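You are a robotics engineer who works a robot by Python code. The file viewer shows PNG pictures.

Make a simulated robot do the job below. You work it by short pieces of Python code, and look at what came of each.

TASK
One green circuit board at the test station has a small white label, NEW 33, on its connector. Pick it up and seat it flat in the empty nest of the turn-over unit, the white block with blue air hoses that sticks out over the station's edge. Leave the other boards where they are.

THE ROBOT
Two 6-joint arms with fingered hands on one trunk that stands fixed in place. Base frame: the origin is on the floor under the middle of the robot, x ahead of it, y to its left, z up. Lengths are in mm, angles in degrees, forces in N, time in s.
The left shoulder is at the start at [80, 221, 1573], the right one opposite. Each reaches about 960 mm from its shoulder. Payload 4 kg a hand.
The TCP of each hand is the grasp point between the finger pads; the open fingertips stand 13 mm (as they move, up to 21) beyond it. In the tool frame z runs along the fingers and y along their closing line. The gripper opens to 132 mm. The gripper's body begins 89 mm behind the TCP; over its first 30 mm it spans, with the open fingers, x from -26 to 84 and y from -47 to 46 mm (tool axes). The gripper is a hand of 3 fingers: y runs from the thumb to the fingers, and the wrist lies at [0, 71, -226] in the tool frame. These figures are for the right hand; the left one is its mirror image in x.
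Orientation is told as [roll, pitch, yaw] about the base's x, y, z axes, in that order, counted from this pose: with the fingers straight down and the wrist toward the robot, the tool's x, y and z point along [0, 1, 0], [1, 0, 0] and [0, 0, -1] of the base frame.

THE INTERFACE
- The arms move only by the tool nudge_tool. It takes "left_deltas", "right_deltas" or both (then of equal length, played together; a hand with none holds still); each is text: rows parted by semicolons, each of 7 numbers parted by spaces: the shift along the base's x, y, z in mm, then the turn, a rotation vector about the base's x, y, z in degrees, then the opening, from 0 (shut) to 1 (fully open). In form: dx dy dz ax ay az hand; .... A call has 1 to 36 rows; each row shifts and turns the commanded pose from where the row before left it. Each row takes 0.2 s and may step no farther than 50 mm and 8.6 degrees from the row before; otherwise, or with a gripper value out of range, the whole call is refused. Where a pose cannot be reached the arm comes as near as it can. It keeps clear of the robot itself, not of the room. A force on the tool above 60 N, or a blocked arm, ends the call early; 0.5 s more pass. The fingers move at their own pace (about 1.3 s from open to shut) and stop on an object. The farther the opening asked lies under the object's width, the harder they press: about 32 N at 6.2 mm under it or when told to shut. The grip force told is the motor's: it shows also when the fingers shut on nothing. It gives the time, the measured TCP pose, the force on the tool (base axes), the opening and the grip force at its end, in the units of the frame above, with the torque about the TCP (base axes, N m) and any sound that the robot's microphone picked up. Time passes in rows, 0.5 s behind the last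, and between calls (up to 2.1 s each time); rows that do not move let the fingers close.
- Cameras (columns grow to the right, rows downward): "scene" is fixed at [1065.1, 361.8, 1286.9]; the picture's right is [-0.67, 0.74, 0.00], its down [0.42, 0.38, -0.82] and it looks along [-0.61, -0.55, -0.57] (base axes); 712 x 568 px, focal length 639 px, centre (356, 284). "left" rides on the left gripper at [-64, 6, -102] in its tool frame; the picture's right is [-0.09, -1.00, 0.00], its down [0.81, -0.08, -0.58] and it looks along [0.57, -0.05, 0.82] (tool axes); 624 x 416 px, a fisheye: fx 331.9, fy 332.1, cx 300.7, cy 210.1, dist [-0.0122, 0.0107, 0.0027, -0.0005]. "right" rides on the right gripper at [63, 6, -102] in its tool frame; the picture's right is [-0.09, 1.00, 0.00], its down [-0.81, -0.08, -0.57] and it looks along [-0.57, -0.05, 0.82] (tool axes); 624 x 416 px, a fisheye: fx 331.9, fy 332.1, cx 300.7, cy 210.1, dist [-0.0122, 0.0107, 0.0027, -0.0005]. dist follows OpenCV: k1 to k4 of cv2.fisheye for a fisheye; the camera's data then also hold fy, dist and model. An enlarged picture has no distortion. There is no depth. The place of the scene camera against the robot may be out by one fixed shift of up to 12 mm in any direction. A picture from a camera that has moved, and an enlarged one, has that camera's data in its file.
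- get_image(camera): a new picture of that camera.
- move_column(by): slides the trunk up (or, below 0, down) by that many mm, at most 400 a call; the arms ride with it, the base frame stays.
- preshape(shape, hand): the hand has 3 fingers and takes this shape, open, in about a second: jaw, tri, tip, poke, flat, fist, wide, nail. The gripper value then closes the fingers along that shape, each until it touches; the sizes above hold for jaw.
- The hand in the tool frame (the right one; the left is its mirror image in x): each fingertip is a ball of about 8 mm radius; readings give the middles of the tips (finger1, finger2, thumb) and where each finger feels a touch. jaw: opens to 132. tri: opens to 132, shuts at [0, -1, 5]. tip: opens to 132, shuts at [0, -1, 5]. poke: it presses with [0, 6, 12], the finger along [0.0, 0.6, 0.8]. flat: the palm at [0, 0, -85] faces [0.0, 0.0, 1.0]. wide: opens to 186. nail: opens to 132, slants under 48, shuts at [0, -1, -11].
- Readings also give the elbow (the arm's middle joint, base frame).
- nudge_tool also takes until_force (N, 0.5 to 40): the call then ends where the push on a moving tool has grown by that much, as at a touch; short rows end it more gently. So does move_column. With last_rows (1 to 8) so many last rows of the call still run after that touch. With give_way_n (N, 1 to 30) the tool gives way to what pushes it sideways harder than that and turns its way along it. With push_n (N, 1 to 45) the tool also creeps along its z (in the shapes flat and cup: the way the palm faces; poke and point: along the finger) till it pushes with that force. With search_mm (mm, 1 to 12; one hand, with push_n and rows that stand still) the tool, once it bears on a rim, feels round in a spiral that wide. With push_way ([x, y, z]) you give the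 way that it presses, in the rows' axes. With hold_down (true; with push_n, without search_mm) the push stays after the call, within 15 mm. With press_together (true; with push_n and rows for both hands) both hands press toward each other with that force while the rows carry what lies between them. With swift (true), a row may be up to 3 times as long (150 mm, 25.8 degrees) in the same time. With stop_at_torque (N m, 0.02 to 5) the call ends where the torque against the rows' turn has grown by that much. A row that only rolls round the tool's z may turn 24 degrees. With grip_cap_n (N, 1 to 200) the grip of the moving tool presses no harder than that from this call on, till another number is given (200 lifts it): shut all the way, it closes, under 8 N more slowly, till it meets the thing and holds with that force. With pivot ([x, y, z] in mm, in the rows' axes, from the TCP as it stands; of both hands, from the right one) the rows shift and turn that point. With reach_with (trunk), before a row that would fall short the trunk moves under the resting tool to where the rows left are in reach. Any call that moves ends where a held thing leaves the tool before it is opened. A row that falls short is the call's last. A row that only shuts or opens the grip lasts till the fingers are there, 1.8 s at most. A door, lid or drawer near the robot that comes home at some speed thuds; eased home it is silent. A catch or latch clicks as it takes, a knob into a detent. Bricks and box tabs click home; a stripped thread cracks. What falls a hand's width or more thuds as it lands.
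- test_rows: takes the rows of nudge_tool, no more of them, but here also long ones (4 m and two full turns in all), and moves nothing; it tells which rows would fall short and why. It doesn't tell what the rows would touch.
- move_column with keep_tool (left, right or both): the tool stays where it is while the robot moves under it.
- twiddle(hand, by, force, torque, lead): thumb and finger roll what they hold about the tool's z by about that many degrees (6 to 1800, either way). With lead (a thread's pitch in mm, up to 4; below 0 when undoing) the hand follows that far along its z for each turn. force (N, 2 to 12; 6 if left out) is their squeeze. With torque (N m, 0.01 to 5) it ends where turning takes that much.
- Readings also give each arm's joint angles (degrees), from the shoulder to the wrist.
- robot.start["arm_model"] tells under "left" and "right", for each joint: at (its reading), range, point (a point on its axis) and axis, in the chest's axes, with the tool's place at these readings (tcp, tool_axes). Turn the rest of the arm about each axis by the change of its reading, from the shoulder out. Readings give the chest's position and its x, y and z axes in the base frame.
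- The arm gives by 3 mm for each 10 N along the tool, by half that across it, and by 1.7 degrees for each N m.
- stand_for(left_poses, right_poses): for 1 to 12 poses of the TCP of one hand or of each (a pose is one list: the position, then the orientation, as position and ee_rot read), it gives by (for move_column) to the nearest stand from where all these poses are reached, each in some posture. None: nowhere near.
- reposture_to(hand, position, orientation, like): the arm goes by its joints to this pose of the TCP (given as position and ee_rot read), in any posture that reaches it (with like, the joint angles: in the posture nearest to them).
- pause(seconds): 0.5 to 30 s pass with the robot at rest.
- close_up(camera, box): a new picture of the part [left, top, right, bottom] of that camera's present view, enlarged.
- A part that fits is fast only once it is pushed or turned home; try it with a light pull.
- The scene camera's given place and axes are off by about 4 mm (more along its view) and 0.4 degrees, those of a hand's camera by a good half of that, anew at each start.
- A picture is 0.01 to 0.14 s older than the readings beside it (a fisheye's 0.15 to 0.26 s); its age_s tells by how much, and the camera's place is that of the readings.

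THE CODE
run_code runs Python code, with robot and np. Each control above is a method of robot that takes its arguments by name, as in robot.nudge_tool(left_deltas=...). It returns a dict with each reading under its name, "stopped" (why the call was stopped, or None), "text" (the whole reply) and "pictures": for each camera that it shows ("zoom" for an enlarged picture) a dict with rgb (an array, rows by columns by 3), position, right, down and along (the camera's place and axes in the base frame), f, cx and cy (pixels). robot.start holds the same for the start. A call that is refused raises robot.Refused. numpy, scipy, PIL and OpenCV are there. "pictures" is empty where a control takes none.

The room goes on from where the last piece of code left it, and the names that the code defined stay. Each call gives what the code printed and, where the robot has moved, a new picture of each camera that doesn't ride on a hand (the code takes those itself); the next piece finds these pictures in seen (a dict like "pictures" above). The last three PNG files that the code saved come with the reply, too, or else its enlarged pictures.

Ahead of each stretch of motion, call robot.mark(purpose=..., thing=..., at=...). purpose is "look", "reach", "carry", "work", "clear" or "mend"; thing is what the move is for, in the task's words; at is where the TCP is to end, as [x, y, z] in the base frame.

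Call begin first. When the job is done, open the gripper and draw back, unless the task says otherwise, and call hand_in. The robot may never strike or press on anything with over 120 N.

Request:
begin()

```text
The code runs in /workdir/runs/start0.
t: 0.0
left_position: [600.5, 221.1, 943.1]
left_ee_rot: [0.0, 0.1, 0.0]
left_wrist_force: [-0.1, -0.2, -1.3]
left_wrist_torque: [-0.01, -0.01, 0.0]
left_opening: 131.9
left_finger_force: 0.2
left_shape: jaw
left_fingertips: [[-11.4, 74.3, 4.3], [12.3, 73.8, 4.3], [0.1, -75.3, 3.7]]
left_joint angles: [0.0, 40.9, 0.0, 31.0, 0.0, -111.8, 0.0]
left_elbow: [357.5, 220.8, 1314.5]
right_position: [556.2, -387.1, 945.1]
right_ee_rot: [0.0, 0.1, 0.0]
right_wrist_force: [0.2, -0.3, 0.9]
right_wrist_torque: [0.01, 0.0, -0.01]
right_opening: 132.1
right_finger_force: 0.0
right_shape: jaw
right_fingertips: [[12.0, 73.9, 5.7], [-11.6, 73.9, 5.4], [0.3, -75.2, 3.7]]
right_joint angles: [17.0, 34.1, 0.0, 43.5, -12.0, -115.7, -18.5]
right_elbow: [309.7, -288.7, 1283.0]
trunk travel left (down, up): [-825.0, 15.0]
chest position: [5.0, -0.0, 1571.9]
chest axes: [[1.0, 0.0002, -0.0035], [-0.0002, 1.0, 0.0004], [0.0035, -0.0004, 1.0]]
at 0 s; pictures: scene
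```

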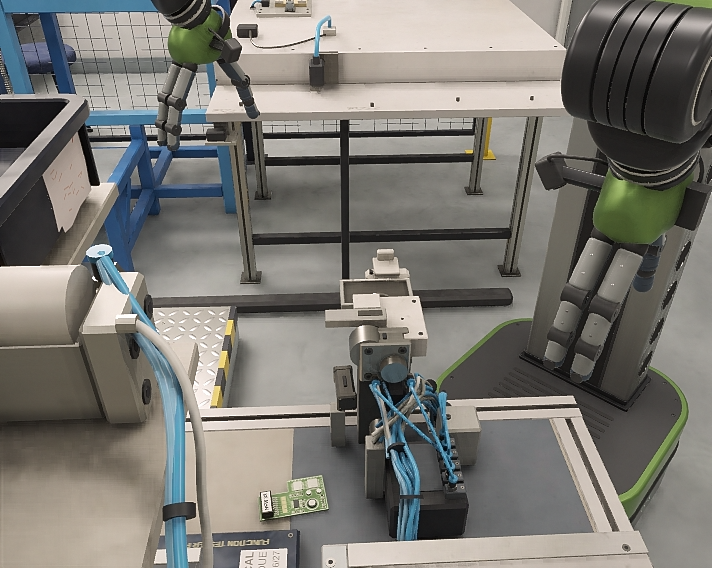

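```python
import numpy as np, cv2, json
from PIL import Image
def save(p, name):
    Image.fromarray(p['rgb']).save(name)
print(robot.start.keys())
print({k:v for k,v in robot.start['pictures']['scene'].items() if k!='rgb'})
print(robot.start['arm_model'])
L=robot.get_image(camera='left'); R=robot.get_image(camera='right')
print(L['text']); 
for n,r in (('left',L),('right',R)):
    p=r['pictures'][n]
    print({k:v for k,v in p.items() if k!='rgb'})
    save(p,n+'0.png')
z=robot.close_up(camera='scene',box=[240,450,360,546])
print(z['pictures'].keys()); save(z['pictures']['zoom'],'z0.png'); print({k:v for k,v in z['pictures']['zoom'].items() if k!='rgb'})
```

```text
dict_keys(['stopped', 'text', 't', 'left_position', 'left_ee_rot', 'left_wrist_force', 'left_wrist_torque', 'left_opening', 'left_finger_force', 'left_shape', 'left_fingertips', 'left_joint angles', 'left_elbow', 'right_position', 'right_ee_rot', 'right_wrist_force', 'right_wrist_torque', 'right_opening', 'right_finger_force', 'right_shape', 'right_fingertips', 'right_joint angles', 'right_elbow', 'trunk travel left (down, up)', 'chest position', 'chest axes', 'pictures', 'arm_model'])
{'position': array([1065.1,  361.8, 1286.9]), 'right': array([-0.6692,  0.7431,  0.    ]), 'down': array([ 0.4232,  0.3811, -0.822 ]), 'along': array([-0.6108, -0.5501, -0.5695]), 'f': 638.9, 'cx': 356.0, 'cy': 284.0, 'age_s': 0.064}
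{'left': {'at': [0.0, 40.89, 0.0, 31.05, 0.0, -111.82, 0.0], 'range': [[-107.0, 107.0], [-66.0, 124.0], [0.0, 0.0], [2.0, 147.0], [-164.0, 164.0], [-115.0, 115.0], [-172.0, 172.0]], 'point': [[74.2, 221.6, 103.9], [74.6, 221.5, 0.3], [148.5, 221.5, -84.5], [349.6, 221.4, -257.4], [442.1, 221.4, -327.1], [663.5, 221.4, -398.4], [618.8, 221.3, -452.3]], 'axis': [[-0.0035, 0.0004, 1.0], [0.0, -1.0, 0.0004], [0.0, 0.0, 0.0], [0.0, -1.0, 0.0004], [-0.9518, 0.0001, 0.3068], [0.0, -1.0, 0.0004], [0.6386, 0.0004, 0.7695]], 'slides': [False, False, False, False, False, False, False], 'tcp': [594.0, 221.3, -624.4], 'tool_axes': [[-0.0001, 1.0, -0.0004], [1.0, 0.0001, 0.0055], [0.0055, -0.0004, -1.0]]}, 'right': {'at': [17.03, 34.1, 0.0, 43.53, -12.04, -115.75, -18.53], 'range': [[-107.0, 107.0], [-66.0, 124.0], [0.0, 0.0], [2.0, 147.0], [-164.0, 164.0], [-115.0, 115.0], [-172.0, 172.0]], 'point': [[74.2, -220.1, 104.1], [74.6, -220.1, 0.5], [135.2, -238.7, -92.4], [306.6, -291.0, -287.9], [401.3, -320.0, -348.1], [618.7, -386.6, -397.1], [574.0, -386.6, -451.0]], 'axis': [[0.0035, -0.0004, -1.0], [-0.2929, -0.9561, -0.0006], [0.0, 0.0, 0.0], [-0.2929, -0.9561, -0.0006], [0.9347, -0.2862, -0.2108], [-0.2445, -0.9481, 0.2033], [-0.6385, -0.0004, -0.7697]], 'slides': [False, False, False, False, False, False, False], 'tcp': [549.2, -386.7, -623.1], 'tool_axes': [[-0.0002, 1.0, -0.0003], [1.0, 0.0002, 0.0056], [0.0056, -0.0003, -1.0]]}}
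taken
{'position': array([ 606.1,  158.9, 1044.3]), 'right': array([-0.9957, -0.0935,  0.0023]), 'down': array([-0.0752,  0.8148,  0.575 ]), 'along': array([-0.0555,  0.5723, -0.8181]), 'f': 331.9, 'cx': 300.7, 'cy': 210.1, 'fy': 332.1, 'dist': array([-0.0122,  0.0107,  0.0027, -0.0005]), 'model': 'fisheye', 'age_s': 0.246}
{'position': array([ 562.6, -324.2, 1048.1]), 'right': array([ 0.9958, -0.0916, -0.001 ]), 'down': array([-0.0743, -0.8143,  0.5757]), 'along': array([-0.0535, -0.5732, -0.8177]), 'f': 331.9, 'cx': 300.7, 'cy': 210.1, 'fy': 332.1, 'dist': array([-0.0122,  0.0107,  0.0027, -0.0005]), 'model': 'fisheye', 'age_s': 0.232}
dict_keys(['zoom'])
{'position': array([1065.1,  361.8, 1286.9]), 'right': array([-0.6692,  0.7431,  0.    ]), 'down': array([ 0.4232,  0.3811, -0.822 ]), 'along': array([-0.6108, -0.5501, -0.5695]), 'f': 3780.2, 'cx': 687.3, 'cy': -982.2, 'age_s': 0.064}
at 0 s; pictures: left0.png, right0.png, z0.png
```

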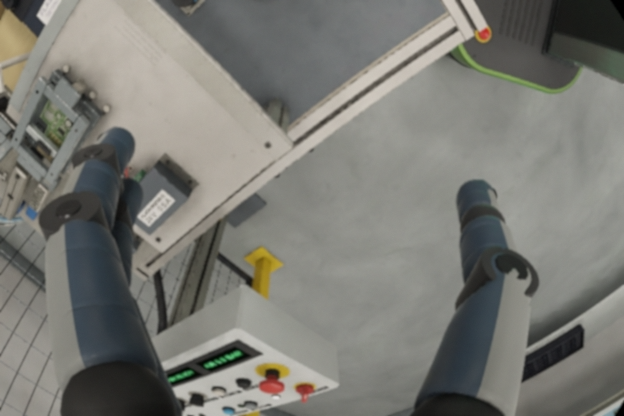

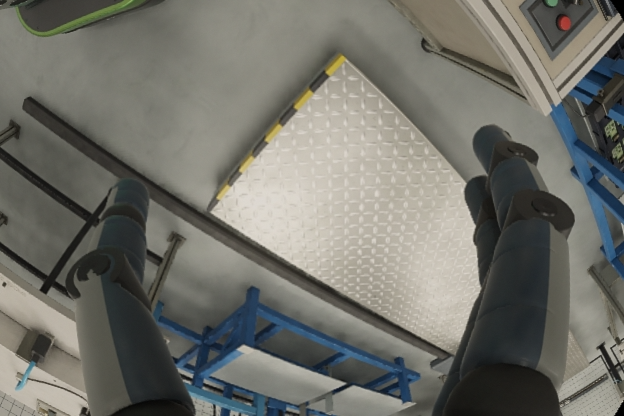

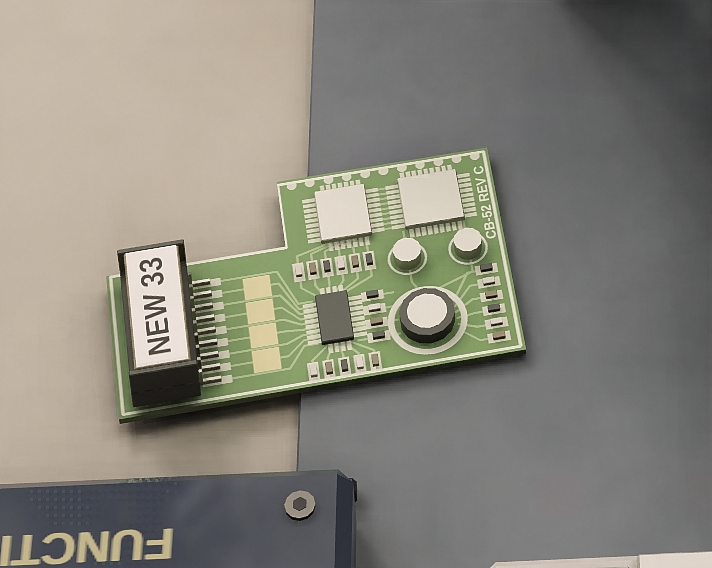

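```python
Z={}
for n,b in (('z1',[310,240,450,352]),('z2',[280,230,520,422]),('z3',[190,330,490,568])):
    z=robot.close_up(camera='scene',box=b)
    Z[n]=z['pictures']['zoom']; save(Z[n],n+'.png'); print({k:v for k,v in Z[n].items() if k!='rgb'})
```

```text
{'position': array([1065.1,  361.8, 1286.9]), 'right': array([-0.6692,  0.7431,  0.    ]), 'down': array([ 0.4232,  0.3811, -0.822 ]), 'along': array([-0.6108, -0.5501, -0.5695]), 'f': 3240.2, 'cx': 234.3, 'cy': 223.1, 'age_s': 0.064}
{'position': array([1065.1,  361.8, 1286.9]), 'right': array([-0.6692,  0.7431,  0.    ]), 'down': array([ 0.4232,  0.3811, -0.822 ]), 'along': array([-0.6108, -0.5501, -0.5695]), 'f': 1890.1, 'cx': 225.8, 'cy': 159.8, 'age_s': 0.064}
{'position': array([1065.1,  361.8, 1286.9]), 'right': array([-0.6692,  0.7431,  0.    ]), 'down': array([ 0.4232,  0.3811, -0.822 ]), 'along': array([-0.6108, -0.5501, -0.5695]), 'f': 1516.3, 'cx': 394.0, 'cy': -106.0, 'age_s': 0.064}
at 0 s; pictures: z1.png, z2.png, z3.png
```

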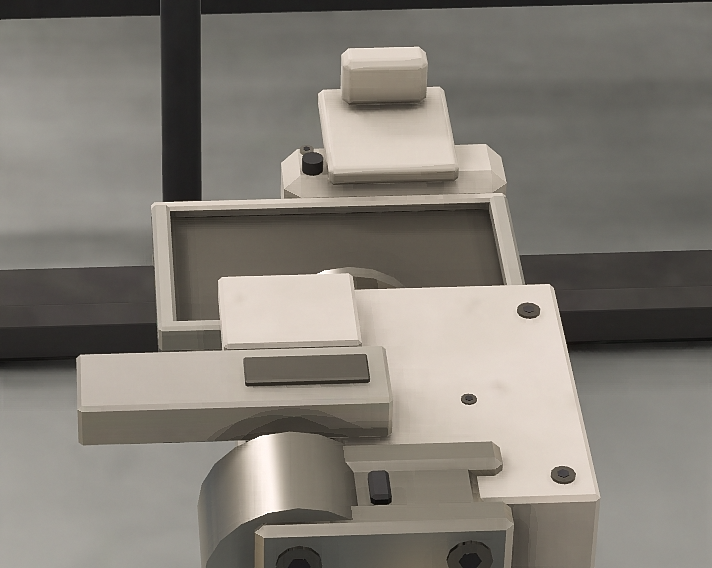

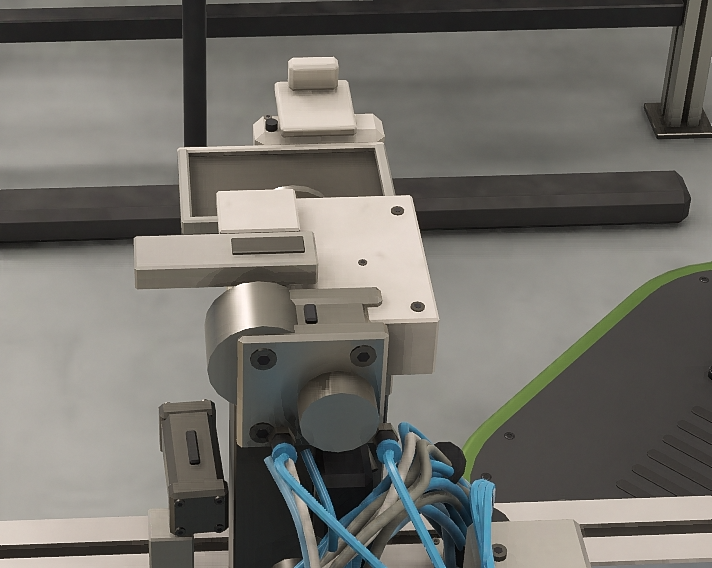

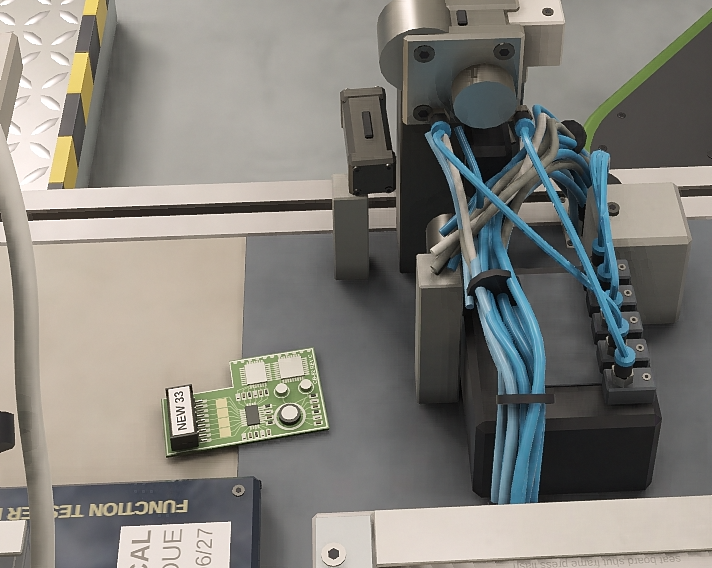

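```python
def ray(p,u,v):
    if p.get('model')=='fisheye':
        K=np.array([[p['f'],0,p['cx']],[0,p['fy'],p['cy']],[0,0,1.]])
        xy=cv2.fisheye.undistortPoints(np.array([[[u,v]]],float),K,np.array(p['dist'],float))[0,0]
    else:
        xy=np.array([(u-p['cx'])/p['f'],(v-p['cy'])/p.get('fy',p['f'])])
    d=np.array(p['along'])+xy[0]*np.array(p['right'])+xy[1]*np.array(p['down'])
    return np.array(p['position'],float), d/np.linalg.norm(d)
def onz(p,u,v,z):
    o,d=ray(p,u,v); return o+d*(z-o[2])/d[2]
def tri(*obs):
    A=np.zeros((3,3));b=np.zeros(3);rs=[]
    for p,u,v in obs:
        o,d=ray(p,u,v);M=np.eye(3)-np.outer(d,d);A+=M;b+=M@o;rs.append((o,M))
    X=np.linalg.solve(A,b)
    return X,[float(np.linalg.norm(M@(X-o))) for o,M in rs]
def proj(p,X):
    X=np.atleast_2d(np.array(X,float))-np.array(p['position'])
    c=np.stack([X@np.array(p['right']),X@np.array(p['down']),X@np.array(p['along'])],1)
    if p.get('model')=='fisheye':
        r=np.hypot(c[:,0],c[:,1]);th=np.arctan2(r,c[:,2]);k=p['dist']
        td=th*(1+k[0]*th**2+k[1]*th**4+k[2]*th**6+k[3]*th**8)
        s=td/np.maximum(r,1e-9)
        return np.stack([p['cx']+p['f']*c[:,0]*s,p['cy']+p['fy']*c[:,1]*s],1)
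    return np.stack([p['cx']+p['f']*c[:,0]/c[:,2],p['cy']+p.get('fy',p['f'])*c[:,1]/c[:,2]],1)
np.set_printoptions(precision=1,suppress=True)
S0=robot.start['pictures']['scene']; L0=L['pictures']['left']; R0=R['pictures']['right']
Z['z0']=robot.close_up(camera='scene',box=[240,450,360,546])['pictures']['zoom']
for n,c,b in (('a','scene',[490,380,710,568]),('b','left',[380,0,530,100]),('c','left',[120,0,360,160])):
    Z[n]=robot.close_up(camera=c,box=b)['pictures']['zoom']; save(Z[n],n+'.png'); print({k:v for k,v in Z[n].items() if k!='rgb'})
```

```text
{'position': array([1065.1,  361.8, 1286.9]), 'right': array([-0.7,  0.7,  0. ]), 'down': array([ 0.4,  0.4, -0.8]), 'along': array([-0.6, -0.6, -0.6]), 'f': 1930.3, 'cx': -363.6, 'cy': -290.0, 'age_s': 0.064}
{'position': array([ 606.1,  158.9, 1044.3]), 'right': array([-1. , -0.1,  0. ]), 'down': array([-0.1,  0.8,  0.6]), 'along': array([-0.1,  0.6, -0.8]), 'f': 830.9, 'cx': -211.0, 'cy': 840.2, 'age_s': 0.246}
{'position': array([ 606.1,  158.9, 1044.3]), 'right': array([-1. , -0.1,  0. ]), 'down': array([-0.1,  0.8,  0.6]), 'along': array([-0.1,  0.6, -0.8]), 'f': 668.3, 'cx': 482.9, 'cy': 643.8, 'age_s': 0.246}
at 0 s; pictures: a.png, b.png, c.png
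```

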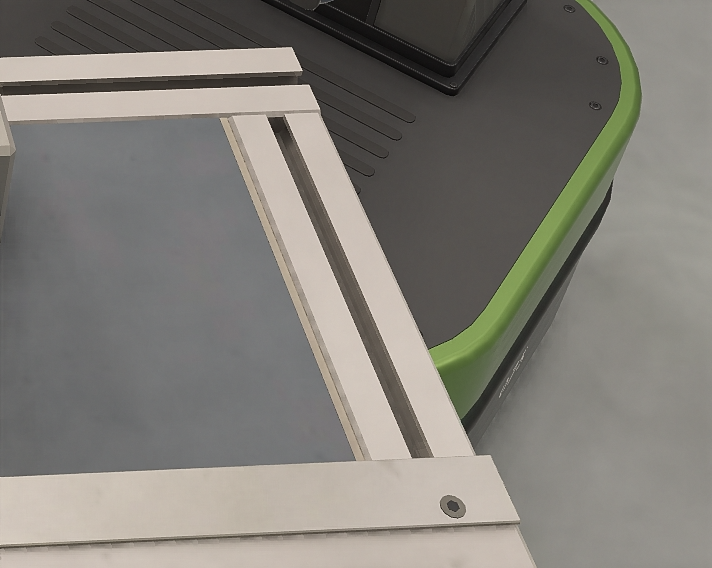

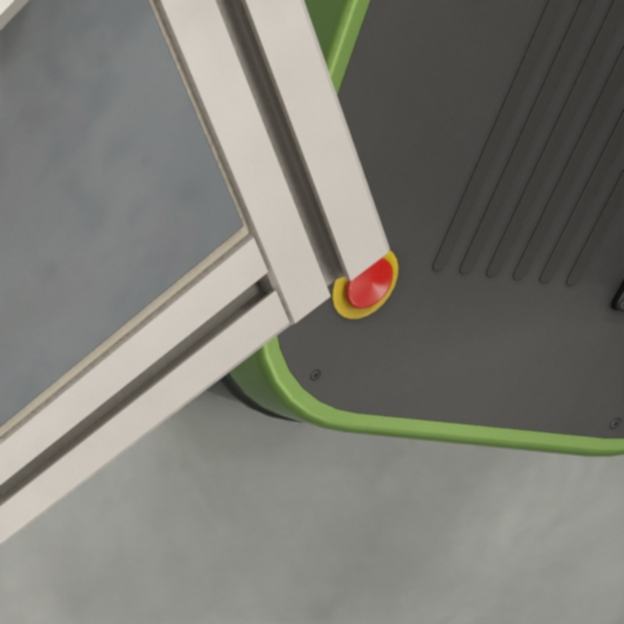

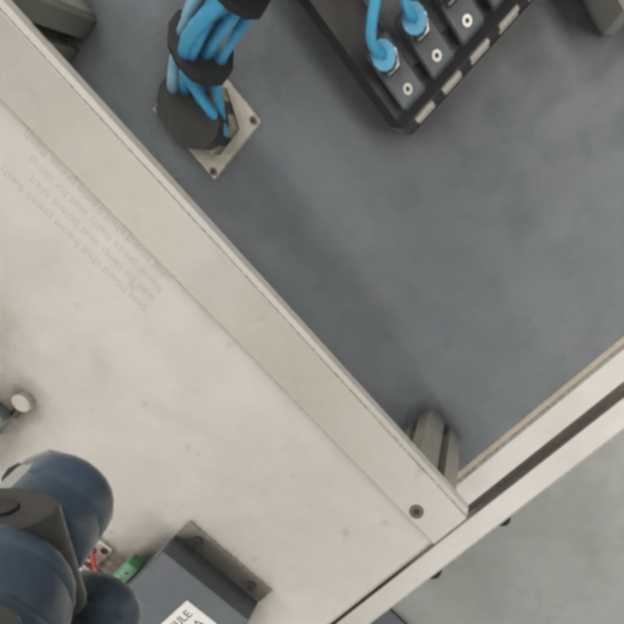

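```python
for nm,o in (('corner',((Z['a'],291,47),(Z['b'],388,250))),('c2',((Z['a'],319,111),(Z['b'],292,323))),('mat',((Z['a'],220,118),(Z['b'],245,226))),('screw',((Z['a'],452,506),(Z['c'],416,511)))):
    print(nm,*tri(*o))
for zt in (735,745,755):
    print(zt)
    B=[onz(Z['z0'],u,v,zt) for u,v in ((119,419),(525,349),(486,149),(277,183),(286,248),(107,276))]
    for i,b in enumerate(B): print(b, np.linalg.norm(b-B[i-1]).round(1))
```

```text
corner [349.9 138.5 615. ] [6.509871333037912, 6.509871333037962]
c2 [377.3 167.3 612. ] [6.2143992930517475, 6.214399293051678]
mat [414.6 135.8 615.5] [5.67016512119594, 5.670165121195947]
screw [623.7 308.5 723.8] [5.638445219328477, 5.638445219328445]
735
[842.   33.2 735. ] 28.9
[786.9  74.1 735. ] 68.7
[761.5  39.9 735. ] 42.5
[791.6  17.5 735. ] 37.5
[800.   28.8 735. ] 14.1
[824.7  10.1 735. ] 31.0
745
[846.1  39.1 745. ] 28.3
[791.9  79.3 745. ] 67.4
[767.   45.7 745. ] 41.8
[796.6  23.8 745. ] 36.8
[804.8  34.9 745. ] 13.8
[829.1  16.4 745. ] 30.5
755
[850.1  45.1 755. ] 27.8
[796.9  84.5 755. ] 66.2
[772.5  51.6 755. ] 41.0
[801.6  30.  755. ] 36.1
[809.6  40.9 755. ] 13.6
[833.4  22.8 755. ] 29.9
at 0 s; pictures: none, as the robot has not moved
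```

```python
for zt in (617,):
    B=[onz(Z['z0'],u,v,zt) for u,v in ((119,419),(525,349),(486,149),(277,183),(286,248),(107,276))]
    for i,b in enumerate(B): print(b, np.linalg.norm(b-B[i-1]).round(1), np.degrees(np.arctan2(*(b-B[i-1])[[1,0]])).round(1))
for zt in (700,740,780,820,860):
    print(zt)
    N=[onz(Z['z1'],u,v,zt) for u,v in ((167,210),(492,203),(508,286),(174,321))]
    for i,b in enumerate(N): print(b, np.linalg.norm(b-N[i-1]).round(1), np.degrees(np.arctan2(*(b-N[i-1])[[1,0]])).round(1))
print('edge', onz(S0,215,410,615), onz(S0,575,397,615))
for n,c,b in (('d','scene',[0,230,260,440]),('e','scene',[0,360,260,568]),('f','left',[0,0,180,230])):
    Z[n]=robot.close_up(camera=c,box=b)['pictures']['zoom']; save(Z[n],n+'.png')
```

```text
[794.3 -37.1 617. ] 35.0 53.1
[727.4  12.6 617. ] 83.4 143.4
[696.6 -28.9 617. ] 51.6 -126.5
[733.2 -56.1 617. ] 45.5 -36.6
[743.3 -42.3 617. ] 17.1 53.5
[773.3 -65.1 617. ] 37.7 -37.2
700
[ 444.6 -226.   700. ] 59.8 -135.0
[ 371.9 -151.2  700. ] 104.3 134.2
[ 404.4 -119.3  700. ] 45.5 44.5
[ 486.9 -183.7  700. ] 104.7 -38.0
740
[ 486.9 -186.   740. ] 55.8 -135.0
[ 419.1 -116.3  740. ] 97.2 134.2
[449.4 -86.5 740. ] 42.4 44.5
[ 526.3 -146.5  740. ] 97.5 -38.0
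780
[ 529.2 -145.9  780. ] 51.7 -135.0
[466.4 -81.3 780. ] 90.1 134.2
[494.4 -53.7 780. ] 39.3 44.5
[ 565.7 -109.3  780. ] 90.4 -38.0
820
[ 571.5 -105.8  820. ] 47.6 -135.0
[513.6 -46.3 820. ] 83.0 134.2
[539.5 -20.9 820. ] 36.2 44.5
[605.1 -72.2 820. ] 83.3 -38.0
860
[613.7 -65.8 860. ] 43.5 -135.0
[560.9 -11.4 860. ] 75.9 134.2
[584.5  11.8 860. ] 33.1 44.5
[644.5 -35.  860. ] 76.1 -38.0
edge [ 716.4 -225.   615. ] [345.8 147.5 615. ]
at 0 s; pictures: d.png, e.png, f.png
```

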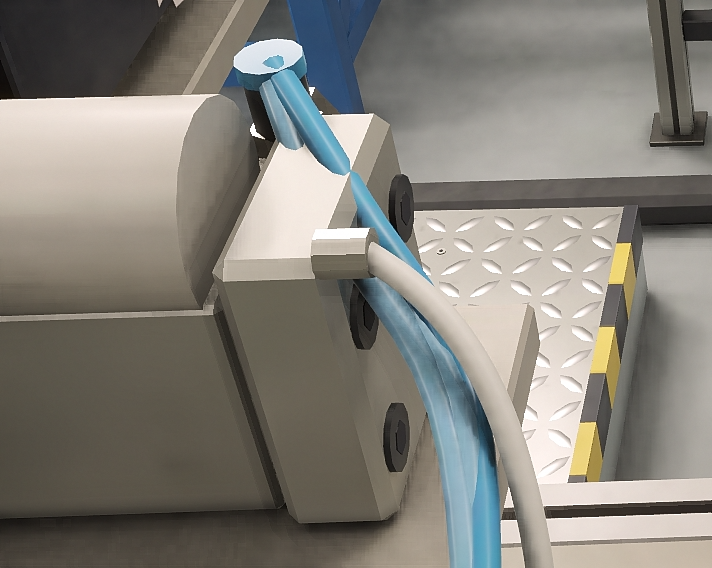

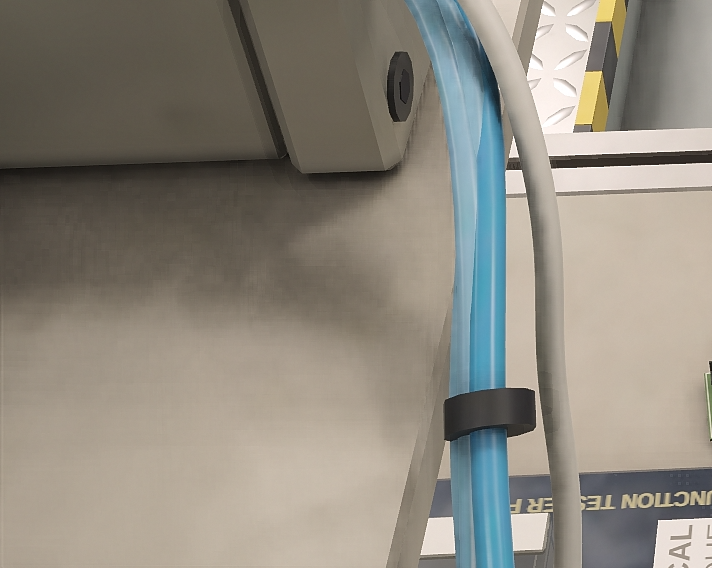

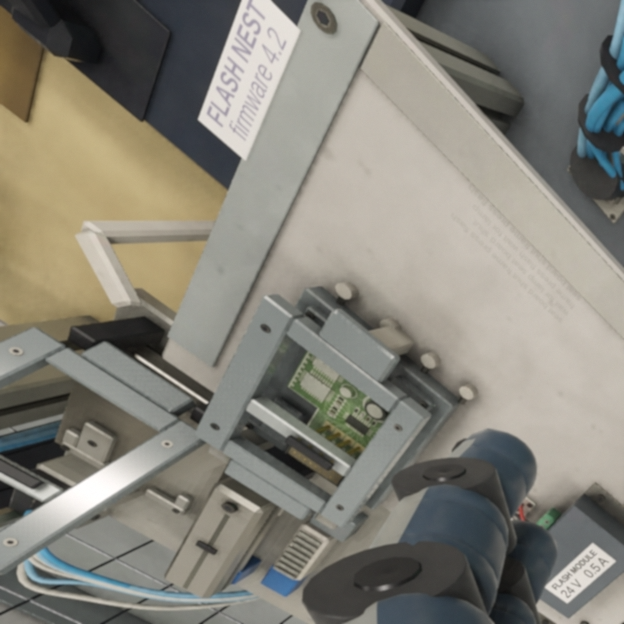

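```python
look=[520,-74,930,0,0,-42]; pre=[785,-52,720,0,0,-37]; gr=[785,-52,630,0,0,-37]; hov=[545,-125,850,0,0,-45]; pl=[545,-125,785,0,0,-45]
for nm,ps in (('look',[look]),('grasp',[pre,gr]),('nest',[hov,pl]),('all',[pre,gr,hov,pl]),('all+look',[look,pre,gr,hov,pl]),('high',[[785,-52,850,0,0,-37],gr,hov,pl]),('flipnest',[[485,-70,850,0,0,135],[485,-70,785,0,0,135]]),('flipgrasp',[[785,-52,720,0,0,143],[785,-52,630,0,0,143]])):
    try:
        print(nm, robot.stand_for(left_poses=ps)['text'])
    except Exception as e: print(nm,'ERR',e)
print(robot.test_rows(left_deltas="-80 -295 -13 0 0 -42 0.3")['text'])
z=robot.close_up(camera='scene',box=[330,262,424,337]); Z['n6']=z['pictures']['zoom']; save(Z['n6'],'n6.png')
```

```text
look by: None
grasp by: None
nest by: None
all by: None
all+look by: None
high by: None
flipnest by: -200.0
flipgrasp by: None
left hand would fall short: row 1 (row 1: the arm is stretched; short by 28.0 mm and 4.0 degrees; no clear posture reaches the last pose from here; it does with the tool turned by [2.0, -30.0, 0.0] degrees about the base axes; with reach_with the robot looks for a place from which the rows are in reach)
left fingertips at the last pose, as now bent (base frame): [[565.0, -133.0, 927.0], [581.0, -115.0, 927.0], [463.0, -24.0, 928.0]]
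at 0 s; pictures: scene, n6.png
```

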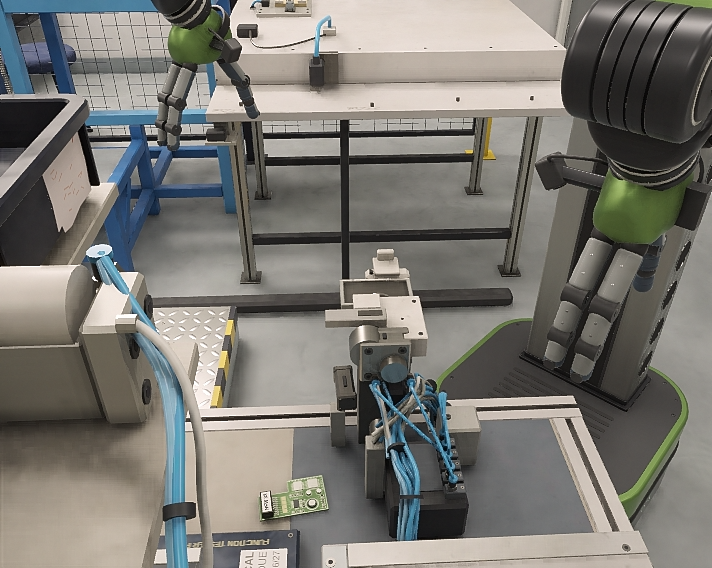

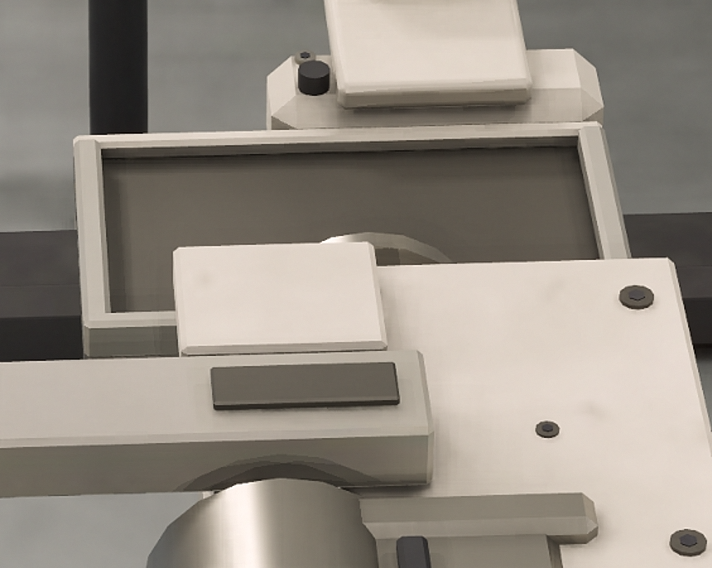

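```python
from scipy.spatial.transform import Rotation as Rot
from scipy.optimize import least_squares
AM=robot.start['arm_model']
CH0=np.array(robot.start['chest position']); CA=np.array(robot.start['chest axes']).T
R0T=np.array([[0,1,0],[1,0,0],[0,0,-1.]]).T
def rpy2R(rpy): return Rot.from_euler('xyz',rpy,degrees=True).as_matrix()@R0T
def R2rpy(Rm): return Rot.from_matrix(Rm@R0T.T).as_euler('xyz',degrees=True)
def rod(a,t):
    K=np.array([[0,-a[2],a[1]],[a[2],0,-a[0]],[-a[1],a[0],0]]);return np.eye(3)+np.sin(t)*K+(1-np.cos(t))*K@K
def fk(side,q,dz=0,pts=False):
    m=AM[side];Rr=np.eye(3);t=np.zeros(3);P=[]
    for i in range(7):
        a=np.array(m['axis'][i]);p=np.array(m['point'][i])
        P.append(Rr@p+t)
        if np.linalg.norm(a)<.5: continue
        Ri=rod(a/np.linalg.norm(a),np.radians(q[i]-m['at'][i]))
        t=Rr@(p-Ri@p)+t;Rr=Rr@Ri
    c=CH0+[0,0,dz]
    pos=c+CA@(Rr@np.array(m['tcp'])+t);Rm=CA@Rr@np.array(m['tool_axes']).T
    if pts: return pos,Rm,[c+CA@p for p in P]
    return pos,Rm
IDX=[0,1,3,4,5,6]
def ik(side,pos,Rm,dz,q0):
    rg=np.array(AM[side]['range'])[IDX]
    def full(x): q=np.zeros(7);q[IDX]=x;return q
    def f(x):
        p,Rr=fk(side,full(x),dz)
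        return np.r_[p-pos,200*Rot.from_matrix(Rr@Rm.T).as_rotvec()]
    x0=np.clip(np.array(q0,float)[IDX],rg[:,0]+.01,rg[:,1]-.01)
    s=least_squares(f,x0,bounds=(rg[:,0],rg[:,1]),max_nfev=60)
    return full(s.x),np.linalg.norm(s.fun)
for s in ('left','right'):
    p,Rm=fk(s,AM[s]['at']);print(p,R2rpy(Rm))
seeds=[[0,40,0,30,0,-100,0],[0,60,0,20,90,-60,90],[0,60,0,20,-90,-60,-90],[0,60,0,20,90,-60,-90],[0,60,0,20,-90,-60,90],[0,60,0,20,120,40,0],[0,60,0,20,-120,40,0],[0,60,0,20,0,-40,160],[0,60,0,20,0,-40,-160]]
def sols(side,pos,Rm,dz):
    out=[]
    for s in seeds:
        q,e=ik(side,np.array(pos,float),Rm,dz,s)
        if e<1 and not any(np.abs(q-o).max()<3 for o in out): out.append(q)
    return out
import time;t0=time.time()
for side in ('left','right'):
    for yaw in (143,53,-127):
        for dz in (-500,-600,-700):
            print(side,yaw,dz,sols(side,[785,-52,630],rpy2R([0,0,yaw]),dz))
print(time.time()-t0)
```

```text
[596.8 221.7 945.5] [ 0.  -0.1  0. ]
[ 552.1 -386.3  946.7] [ 0.  -0.1  0. ]
left 143 -500 [array([-19.6,  66.8,   0. ,  12.1,  16.9, -41.3, 153.6]), array([ -19.6,   66.8,    0. ,   12.1, -163.1,   41.3,  -26.4])]
left 143 -600 [array([-19.6,  61. ,   0. ,  40.8,  12.4, -63.6, 160.9])]
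left 143 -700 [array([-19.6,  66.5,   0. ,  46.4,  11.5, -74.5, 163.4])]
left 53 -500 []
left 53 -600 []
left 53 -700 []
left -127 -500 []
left -127 -600 []
left -127 -700 []
right 143 -500 [array([ -18. ,   59.9,    0. ,   26.1,  -35.5,  -65.1, -115.8]), array([-18. ,  59.9,   0. ,  26.1, 144.5,  65.1,  64.2])]
right 143 -600 [array([ -18. ,   59. ,    0. ,   44.8,  -32.3,  -79.8, -126.1]), array([-18. ,  59. ,   0. ,  44.8, 147.7,  79.8,  53.9])]
right 143 -700 [array([ -18. ,   64.9,    0. ,   49.9,  -31.8,  -89.2, -131.9]), array([-18. ,  64.9,   0. ,  49.9, 148.2,  89.2,  48.1])]
right 53 -500 []
right 53 -600 []
right 53 -700 []
right -127 -500 [array([ -9.5,  55.2,   0. ,  35.5,  29.8, -62.8, 129.4]), array([  -9.5,   55.2,    0. ,   35.5, -150.2,   62.8,  -50.6])]
right -127 -600 [array([ -9.5,  56.4,   0. ,  50. ,  27. , -76.6, 137.3]), array([  -9.5,   56.4,    0. ,   50. , -153. ,   76.6,  -42.7])]
right -127 -700 [array([ -9.5,  62.6,   0. ,  54.5,  26.3, -86.2, 142.2]), array([  -9.5,   62.6,    0. ,   54.5, -153.7,   86.2,  -37.8])]
10.517343521118164
at 0 s; pictures: none, as the robot has not moved
```

```python
def ease(n):
    t=np.linspace(0,1,n+1); a=0.25
    v=np.minimum(1,np.minimum((t[:-1]+t[1:])/2/a,(1-(t[:-1]+t[1:])/2)/a))
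    return np.r_[0,np.cumsum(v)/v.sum()]
def path(p0,r0,pts,r1,n,g0,g1):
    # bezier through control points, slerp of the orientation
    s=ease(n); C=[np.array(p0,float)]+[np.array(p,float) for p in pts]
    def bez(t):
        Q=C
        while len(Q)>1: Q=[(1-t)*a+t*b for a,b in zip(Q[:-1],Q[1:])]
        return Q[0]
    Ra,Rb=rpy2R(r0),rpy2R(r1); rv=Rot.from_matrix(Rb@Ra.T).as_rotvec()
    P=[bez(t) for t in s]; RR=[Rot.from_rotvec(rv*t).as_matrix()@Ra for t in s]
    rows=[np.r_[P[i+1]-P[i],np.degrees(rv)*(s[i+1]-s[i]),g0+(g1-g0)*s[i+1]] for i in range(n)]
    return rows,P,RR
def txt(rows): return '; '.join(' '.join('%.3f'%x for x in r) for r in rows)
def campose(p,Rm):
    return dict(position=np.array(p)+Rm@[63,6,-102],right=Rm@[-0.09,1,0],down=Rm@[-0.81,-0.08,-0.57],along=Rm@[-0.57,-0.05,0.82],f=331.9,fy=332.1,cx=300.7,cy=210.1,dist=[-0.0122,0.0107,0.0027,-0.0005],model='fisheye')
st=robot.start
for W in ([620,-260,945],[600,-240,945],[590,-220,960]):
    c=campose(W,rpy2R([0,0,140]))
    print(W,proj(c,[[515,-100,780],[745,-25,617],[854,-6,950],[822,-61,900],[885,49,1000],W]).tolist())
W1=[600,-245,960]
rr,P,RR=path(st['right_position'],st['right_ee_rot'],[W1],[0,0,140],24,1,0.3)
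lr,PL,RL=path(st['left_position'],st['left_ee_rot'],[[370,370,943]],st['left_ee_rot'],24,1,1)
q=st['right_joint angles']
for p,Rm in list(zip(P,RR))[::3]:
    q,e=ik('right',p,Rm,0,q);print(q,round(e,1))
print(ik('left',PL[-1],RL[-1],0,st['left_joint angles']))
print(robot.test_rows(left_deltas=txt(lr),right_deltas=txt(rr))['text'])
for dz in (-490,-510,-530,-560):
    for z in (630,700):
        q,e=ik('right',np.array([785,-52,z]),rpy2R([0,0,143]),dz,[-18,60,0,26,-35,-65,-116]);pp=fk('right',q,dz,True)[2]
        print(dz,z,q,round(e,1),'elbow',pp[3],'wrist',pp[5])
```

```text
[620, -260, 945] [[494.739025734096, 137.01572906686988], [349.0219715694171, 218.04610284642482], [313.4386102679109, 449.70178511291294], [299.0751835324676, 394.47455353364035], [326.20832787773816, 493.75218340919787], [299.7870994741281, 191.74794640064547]]
[600, -240, 945] [[470.625654319156, 134.97756936433052], [331.6529075262494, 218.24000808001475], [288.88641559393403, 449.8674650084967], [272.7860826833084, 394.2498084074319], [303.520644620387, 494.3426018938836], [299.7870994741281, 191.74794640064547]]
[590, -220, 960] [[446.40725810949687, 120.85953778960288], [318.2271270457429, 209.50711091964325], [270.600478544962, 436.59815712994794], [253.6025761023408, 379.1915417887933], [286.4639529043793, 483.0607642360403], [299.7870994741281, 191.74794640064547]]
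[  17.    35.7    0.    40.3  -11.9 -114.4  -18.1] 0.0
[  15.7   35.     0.    41.8  -15.  -114.1  -23. ] 0.0
[  11.9   32.3    0.    46.7  -23.5 -111.8  -37.5] 0.0
[   7.2   28.2    0.    54.1  -32.7 -105.9  -56.3] 0.0
[  3.2  23.8   0.   61.5 -38.4 -97.  -74. ] 0.0
[  0.2  19.6   0.   68.3 -40.  -86.1 -91.3] 0.0
[  -1.7   16.     0.    73.9  -37.3  -74.2 -109.5] 0.0
[  -2.4   13.9    0.    77.   -31.8  -65.5 -124.9] 0.0
[  -2.5   13.4    0.    77.9  -29.2  -62.8 -130.6] 0.0
(array([  23.8,   -4.7,    0. ,   94.2,  -17.2, -115. ,  -29.7]), np.float64(44.29925928604018))
left hand would fall short: row 4, 5, 6, 7, 8, 9, 10, 11, 12, 13, 14, 15, 16, 17, 18, 19, 20, 21, 22 (row 4: joint 5 at its end (1 is at the shoulder); short by 4.0 mm and 0.0 degrees; no clear posture reaches the last pose from here; it does with the tool turned by [21.0, -21.0, 0.0] degrees about the base axes; with reach_with the robot looks for a place from which the rows are in reach)
left fingertips at the last pose, as now bent (base frame): [[442.0, 358.0, 940.0], [442.0, 382.0, 940.0], [293.0, 370.0, 941.0]]
right fingertips at the last pose, as now bent (base frame): [[533.0, -206.0, 956.0], [548.0, -188.0, 956.0], [655.0, -293.0, 957.0]]
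-490 630 [ -18.    61.5    0.    21.2  -36.4  -62.4 -113.6] 0.0 elbow [ 410.2 -112.7  936.4] wrist [728.5  -9.5 855.6]
-490 700 [ -18.    58.     0.    40.   -33.   -75.  -122.9] 0.0 elbow [ 401.2 -115.7  915.6] wrist [728.5  -9.5 925.6]
-510 630 [ -18.    59.1    0.    29.6  -34.8  -67.2 -117.4] 0.0 elbow [ 404.  -114.8  901.8] wrist [728.5  -9.5 855.6]
-510 700 [ -18.    58.4    0.    42.6  -32.6  -77.5 -124.6] 0.0 elbow [ 402.2 -115.4  897.6] wrist [728.5  -9.5 925.6]
-530 630 [ -18.    58.2    0.    34.6  -33.9  -70.7 -119.9] 0.0 elbow [ 401.7 -115.5  876.6] wrist [728.5  -9.5 855.6]
-530 700 [ -18.    59.     0.    44.8  -32.3  -79.8 -126.1] 0.0 elbow [ 403.8 -114.8  881.3] wrist [728.5  -9.5 925.6]
-560 630 [ -18.    58.     0.    40.   -33.   -75.  -122.9] 0.0 elbow [ 401.2 -115.7  845.6] wrist [728.5  -9.5 855.6]
-560 700 [ -18.    60.3    0.    47.2  -32.   -83.  -128.1] 0.0 elbow [ 407.2 -113.7  859.1] wrist [728.5  -9.5 925.6]
at 0 s; pictures: scene
```

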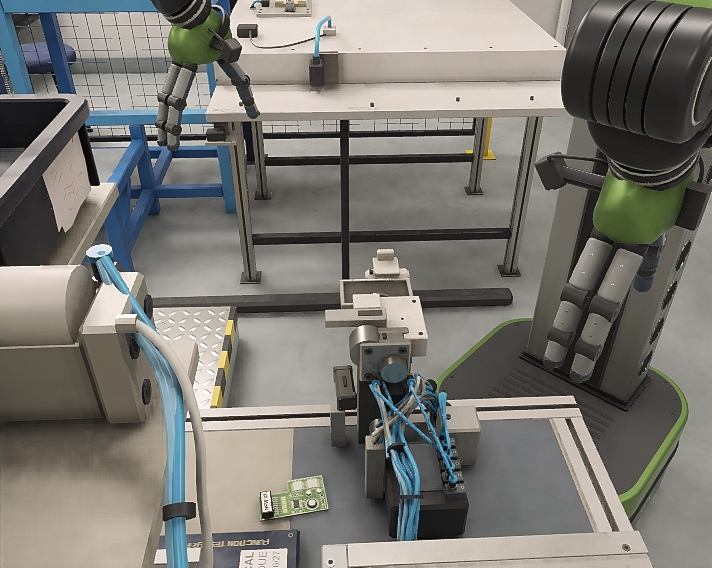

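```python
W1=[615,-245,1030]
c=campose(W1,rpy2R([0,0,140]))
print(proj(c,[[515,-100,780],[545,-130,780],[485,-70,780],[745,-25,617],[854,-6,950],[822,-61,900],[885,49,1000]]))
Rm=rpy2R([0,0,140])
for g in (132,80,66,40):
    print(g,proj(c,[np.array(W1)+Rm@t for t in ([12,8+g/2,10],[-12,8+g/2,10],[0,-9-g/2,10],[12,8+g/2,-40],[0,-9-g/2,-40])]).round().tolist())
rr,P,RR=path(st['right_position'],st['right_ee_rot'],[W1],[0,0,140],24,1,0.55)
lr,PL,RL=path(st['left_position'],st['left_ee_rot'],[[385,385,943]],[0,-22,25],24,1,1)
print(np.abs(np.array(rr)).max(0))
q=st['left_joint angles']
for p,Rm in list(zip(PL,RL))[::4]:
    q,e=ik('left',p,Rm,0,q);pp=fk('left',q,0,True)[2];print(q,round(e,1),pp[3],pp[5])
print(robot.test_rows(left_deltas=txt(lr),right_deltas=txt(rr))['text'])
```

```text
[[450.6 102.3]
 [417.2  99.5]
 [481.  105.7]
 [336.  187.4]
 [301.1 386.2]
 [287.5 329.2]
 [313.9 434.8]]
132 [[481.0, 140.0], [472.0, 191.0], [129.0, 196.0], [552.0, 212.0], [74.0, 277.0]]
80 [[423.0, 142.0], [417.0, 195.0], [181.0, 190.0], [479.0, 220.0], [136.0, 277.0]]
66 [[406.0, 143.0], [402.0, 196.0], [197.0, 188.0], [456.0, 223.0], [156.0, 277.0]]
40 [[372.0, 145.0], [371.0, 198.0], [227.0, 185.0], [408.0, 227.0], [196.0, 276.0]]
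[3.3 7.9 4.7 0.  0.  7.8 1. ]
[  -0.1   43.8    0.    25.     0.  -108.9    0. ] 0.0 [ 366.5  221.3 1327.7] [ 671.6  221.1 1168.6]
[   1.2   35.1    0.    41.4    0.1 -115.     0.7] 0.4 [ 326.   226.9 1286.9] [ 649.6  234.  1170.2]
[   5.2   20.7    0.    63.4    0.1 -115.     2.1] 19.9 [ 247.1  236.9 1234.8] [ 582.1  267.6 1162.3]
[  10.6    8.3    0.    81.6   -0.2 -115.     2.2] 18.0 [ 169.9  238.4 1206.5] [ 506.1  301.2 1168.5]
[  17.3    0.3    0.    92.4   -0.6 -115.     0.8] 7.5 [ 117.4  233.3 1197.2] [ 445.3  335.5 1175.5]
[  25.    -5.9    0.    99.6   -1.  -113.2   -2.1] 0.0 [  78.8  221.2 1195.2] [ 390.2  366.8 1179.1]
[  28.3   -8.2    0.   101.8   -1.1 -111.5   -3.6] 0.0 [  65.3  213.9 1195.5] [ 367.8  377.  1178.7]
left hand would fall short: row 4, 5, 6, 7, 8, 9, 10, 11, 12, 13, 14, 15, 16, 17, 18, 19, 20, 22 (row 4: joint 5 at its end (1 is at the shoulder); short by 5.0 mm and 1.0 degrees; another posture of the arm reaches the last pose; with reach_with the robot looks for a place from which the rows are in reach)
left fingertips at the last pose, as now bent (base frame): [[451.0, 404.0, 969.0], [441.0, 425.0, 969.0], [321.0, 356.0, 913.0]]
right fingertips at the last pose, as now bent (base frame): [[549.0, -206.0, 1026.0], [565.0, -188.0, 1026.0], [671.0, -293.0, 1027.0]]
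at 0 s; pictures: scene
```

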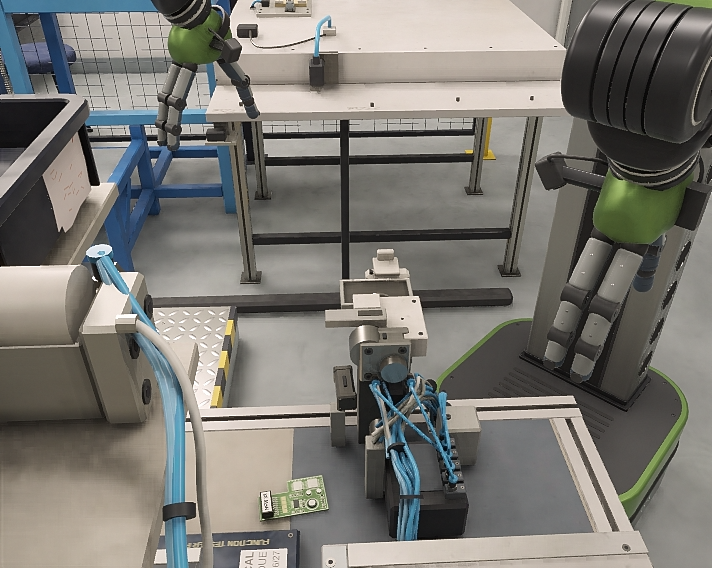

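```python
lr,PL,RL=path(st['left_position'],st['left_ee_rot'],[[390,395,925]],[0,-32,29],24,1,1)
t=robot.test_rows(left_deltas=txt(lr),right_deltas=txt(rr));print(t['text'])
if 'fall short' not in t['text']:
    robot.mark(purpose='reach',thing='board NEW 33 (idle left hand draws back off the station so the trunk can sink)',at=W1)
    r=robot.nudge_tool(left_deltas=txt(lr),right_deltas=txt(rr));print(r['text'])
    R1=robot.get_image(camera='right')['pictures']['right'];save(R1,'R1.png')
    L1=robot.get_image(camera='left')['pictures']['left'];save(L1,'L1.png')
```

```text
left hand would fall short: row 4, 5, 6, 7, 8, 9, 10, 11 (row 4: joint 5 at its end (1 is at the shoulder); short by 4.0 mm and 1.0 degrees; another posture of the arm reaches the last pose; with reach_with the robot looks for a place from which the rows are in reach)
left fingertips at the last pose, as now bent (base frame): [[451.0, 416.0, 962.0], [439.0, 437.0, 962.0], [334.0, 365.0, 884.0]]
right fingertips at the last pose, as now bent (base frame): [[549.0, -206.0, 1026.0], [565.0, -188.0, 1026.0], [671.0, -293.0, 1027.0]]
at 0 s; pictures: scene
```

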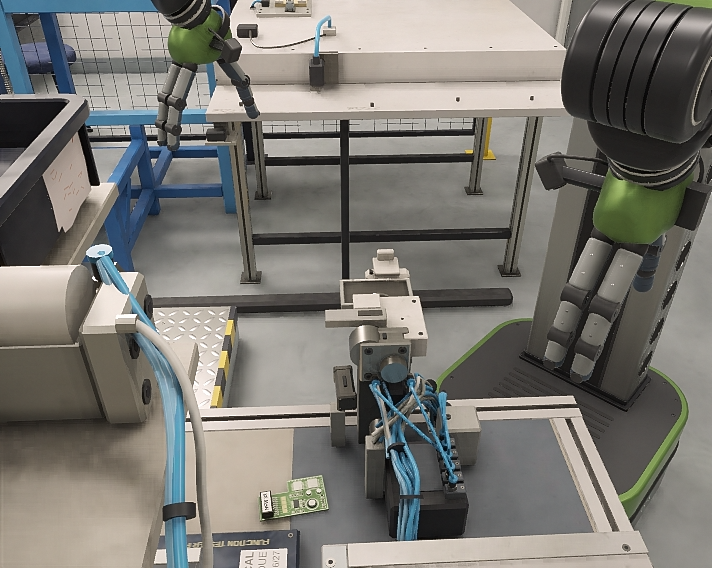

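```python
def rows_from(P,RR,G):
    return [np.r_[P[i+1]-P[i],np.degrees(Rot.from_matrix(RR[i+1]@RR[i].T).as_rotvec()),G[i+1]] for i in range(len(P)-1)]
qa=np.array(st['left_joint angles']);qb=np.array([29,-5,0,90,0,-100,0.])
F=[fk('left',qa+(qb-qa)*s) for s in ease(24)]
print(F[-1][0],R2rpy(F[-1][1]), min(f[0][2] for f in F))
lr=rows_from([f[0] for f in F],[f[1] for f in F],[1]*25)
t=robot.test_rows(left_deltas=txt(lr),right_deltas=txt(rr));print(t['text'])
if 'fall short' not in t['text']:
    robot.mark(purpose='reach',thing='board NEW 33 (idle left hand draws back off the station so the trunk can sink)',at=W1)
    r=robot.nudge_tool(left_deltas=txt(lr),right_deltas=txt(rr));print(r['text'])
    R1=robot.get_image(camera='right')['pictures']['right'];save(R1,'R1.png')
    L1=robot.get_image(camera='left')['pictures']['left'];save(L1,'L1.png')
```

```text
[406.4 402.8 893.2] [ -0. -25.  29.] 880.2828934521406
every row is in reach
left fingertips at the last pose, as now bent (base frame): [[474.0, 425.0, 920.0], [463.0, 446.0, 920.0], [350.0, 370.0, 858.0]]
right fingertips at the last pose, as now bent (base frame): [[549.0, -206.0, 1026.0], [565.0, -188.0, 1026.0], [671.0, -293.0, 1027.0]]
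t: 6.2
left_position: [407.7, 402.4, 891.8]
left_ee_rot: [0.1, -24.9, 28.7]
left_wrist_force: [0.3, -0.3, 0.1]
left_wrist_torque: [-0.01, -0.02, -0.03]
left_opening: 131.9
left_finger_force: 0.0
left_shape: jaw
left_fingertips: [[-11.4, 74.3, 4.3], [12.3, 73.8, 4.3], [0.1, -75.3, 3.7]]
left_joint angles: [29.1, -5.0, 0.0, 90.0, -0.1, -100.0, -0.3]
left_elbow: [85.7, 219.4, 1196.8]
right_position: [613.9, -245.0, 1030.6]
right_ee_rot: [0.3, -0.2, 140.0]
right_wrist_force: [-0.8, 0.0, 0.4]
right_wrist_torque: [-0.01, -0.01, -0.02]
right_opening: 73.7
right_finger_force: 0.1
right_shape: jaw
right_fingertips: [[12.8, 44.2, 5.0], [-12.2, 44.7, 6.2], [-0.2, -46.6, 5.4]]
right_joint angles: [-2.6, 15.4, 0.0, 87.1, -27.1, -72.8, -136.2]
right_elbow: [218.7, -217.7, 1222.0]
left joints allow a turn about the tool's z of: [170.0, -170.0]
right joints allow a turn about the tool's z of: [80.0, -30.0]
trunk travel left (down, up): [-825.0, 15.0]
chest position: [3.6, 0.3, 1572.0]
chest axes: [[1.0, 0.0, -0.0021], [0.0, 1.0, -0.0003], [0.0021, 0.0003, 1.0]]
at 6 s; pictures: scene, R1.png, L1.png
```

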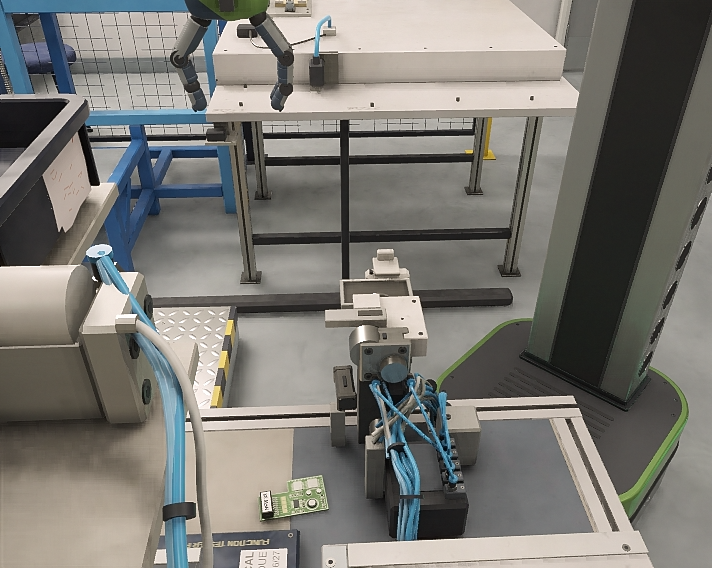

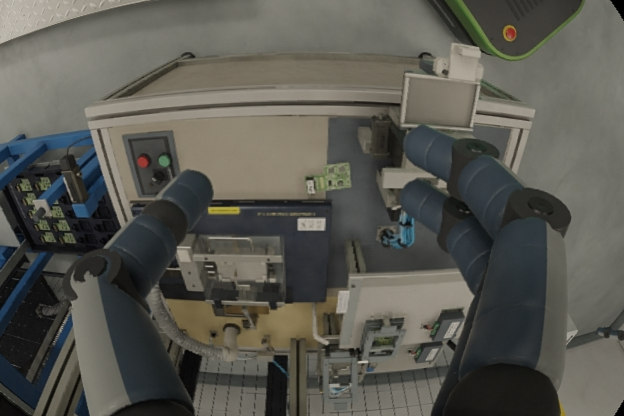

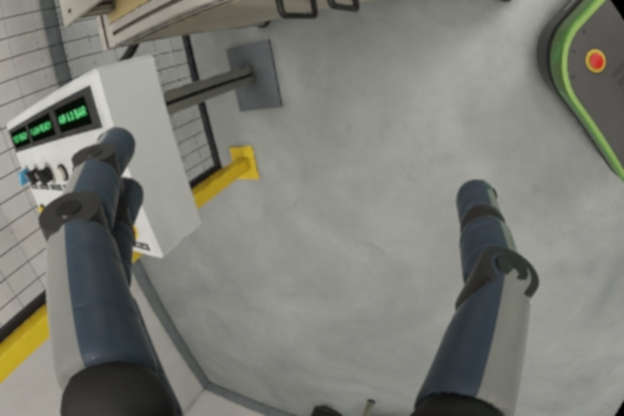

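```python
for n,b in (('r1n',[385,35,495,145]),('r1b',[285,140,375,220]),('r1t',[150,190,400,416])):
    Z[n]=robot.close_up(camera='right',box=b)['pictures']['zoom']; save(Z[n],n+'.png'); print({k:v for k,v in Z[n].items() if k!='rgb'})
```

```text
{'position': array([ 569.9, -288.9, 1132.7]), 'right': array([-0.7,  0.7,  0. ]), 'down': array([0.6, 0.6, 0.6]), 'along': array([ 0.4,  0.4, -0.8]), 'f': 1281.3, 'cx': -337.4, 'cy': 874.9, 'age_s': 0.216}
{'position': array([ 569.9, -288.9, 1132.7]), 'right': array([-0.7,  0.7,  0. ]), 'down': array([0.6, 0.6, 0.6]), 'along': array([ 0.4,  0.4, -0.8]), 'f': 2231.1, 'cx': 107.5, 'cy': 521.1, 'age_s': 0.216}
{'position': array([ 569.9, -288.9, 1132.7]), 'right': array([-0.7,  0.7,  0. ]), 'down': array([0.6, 0.6, 0.6]), 'along': array([ 0.4,  0.4, -0.8]), 'f': 668.9, 'cx': 383.5, 'cy': 71.7, 'age_s': 0.216}
at 6 s; pictures: r1n.png, r1b.png, r1t.png
```

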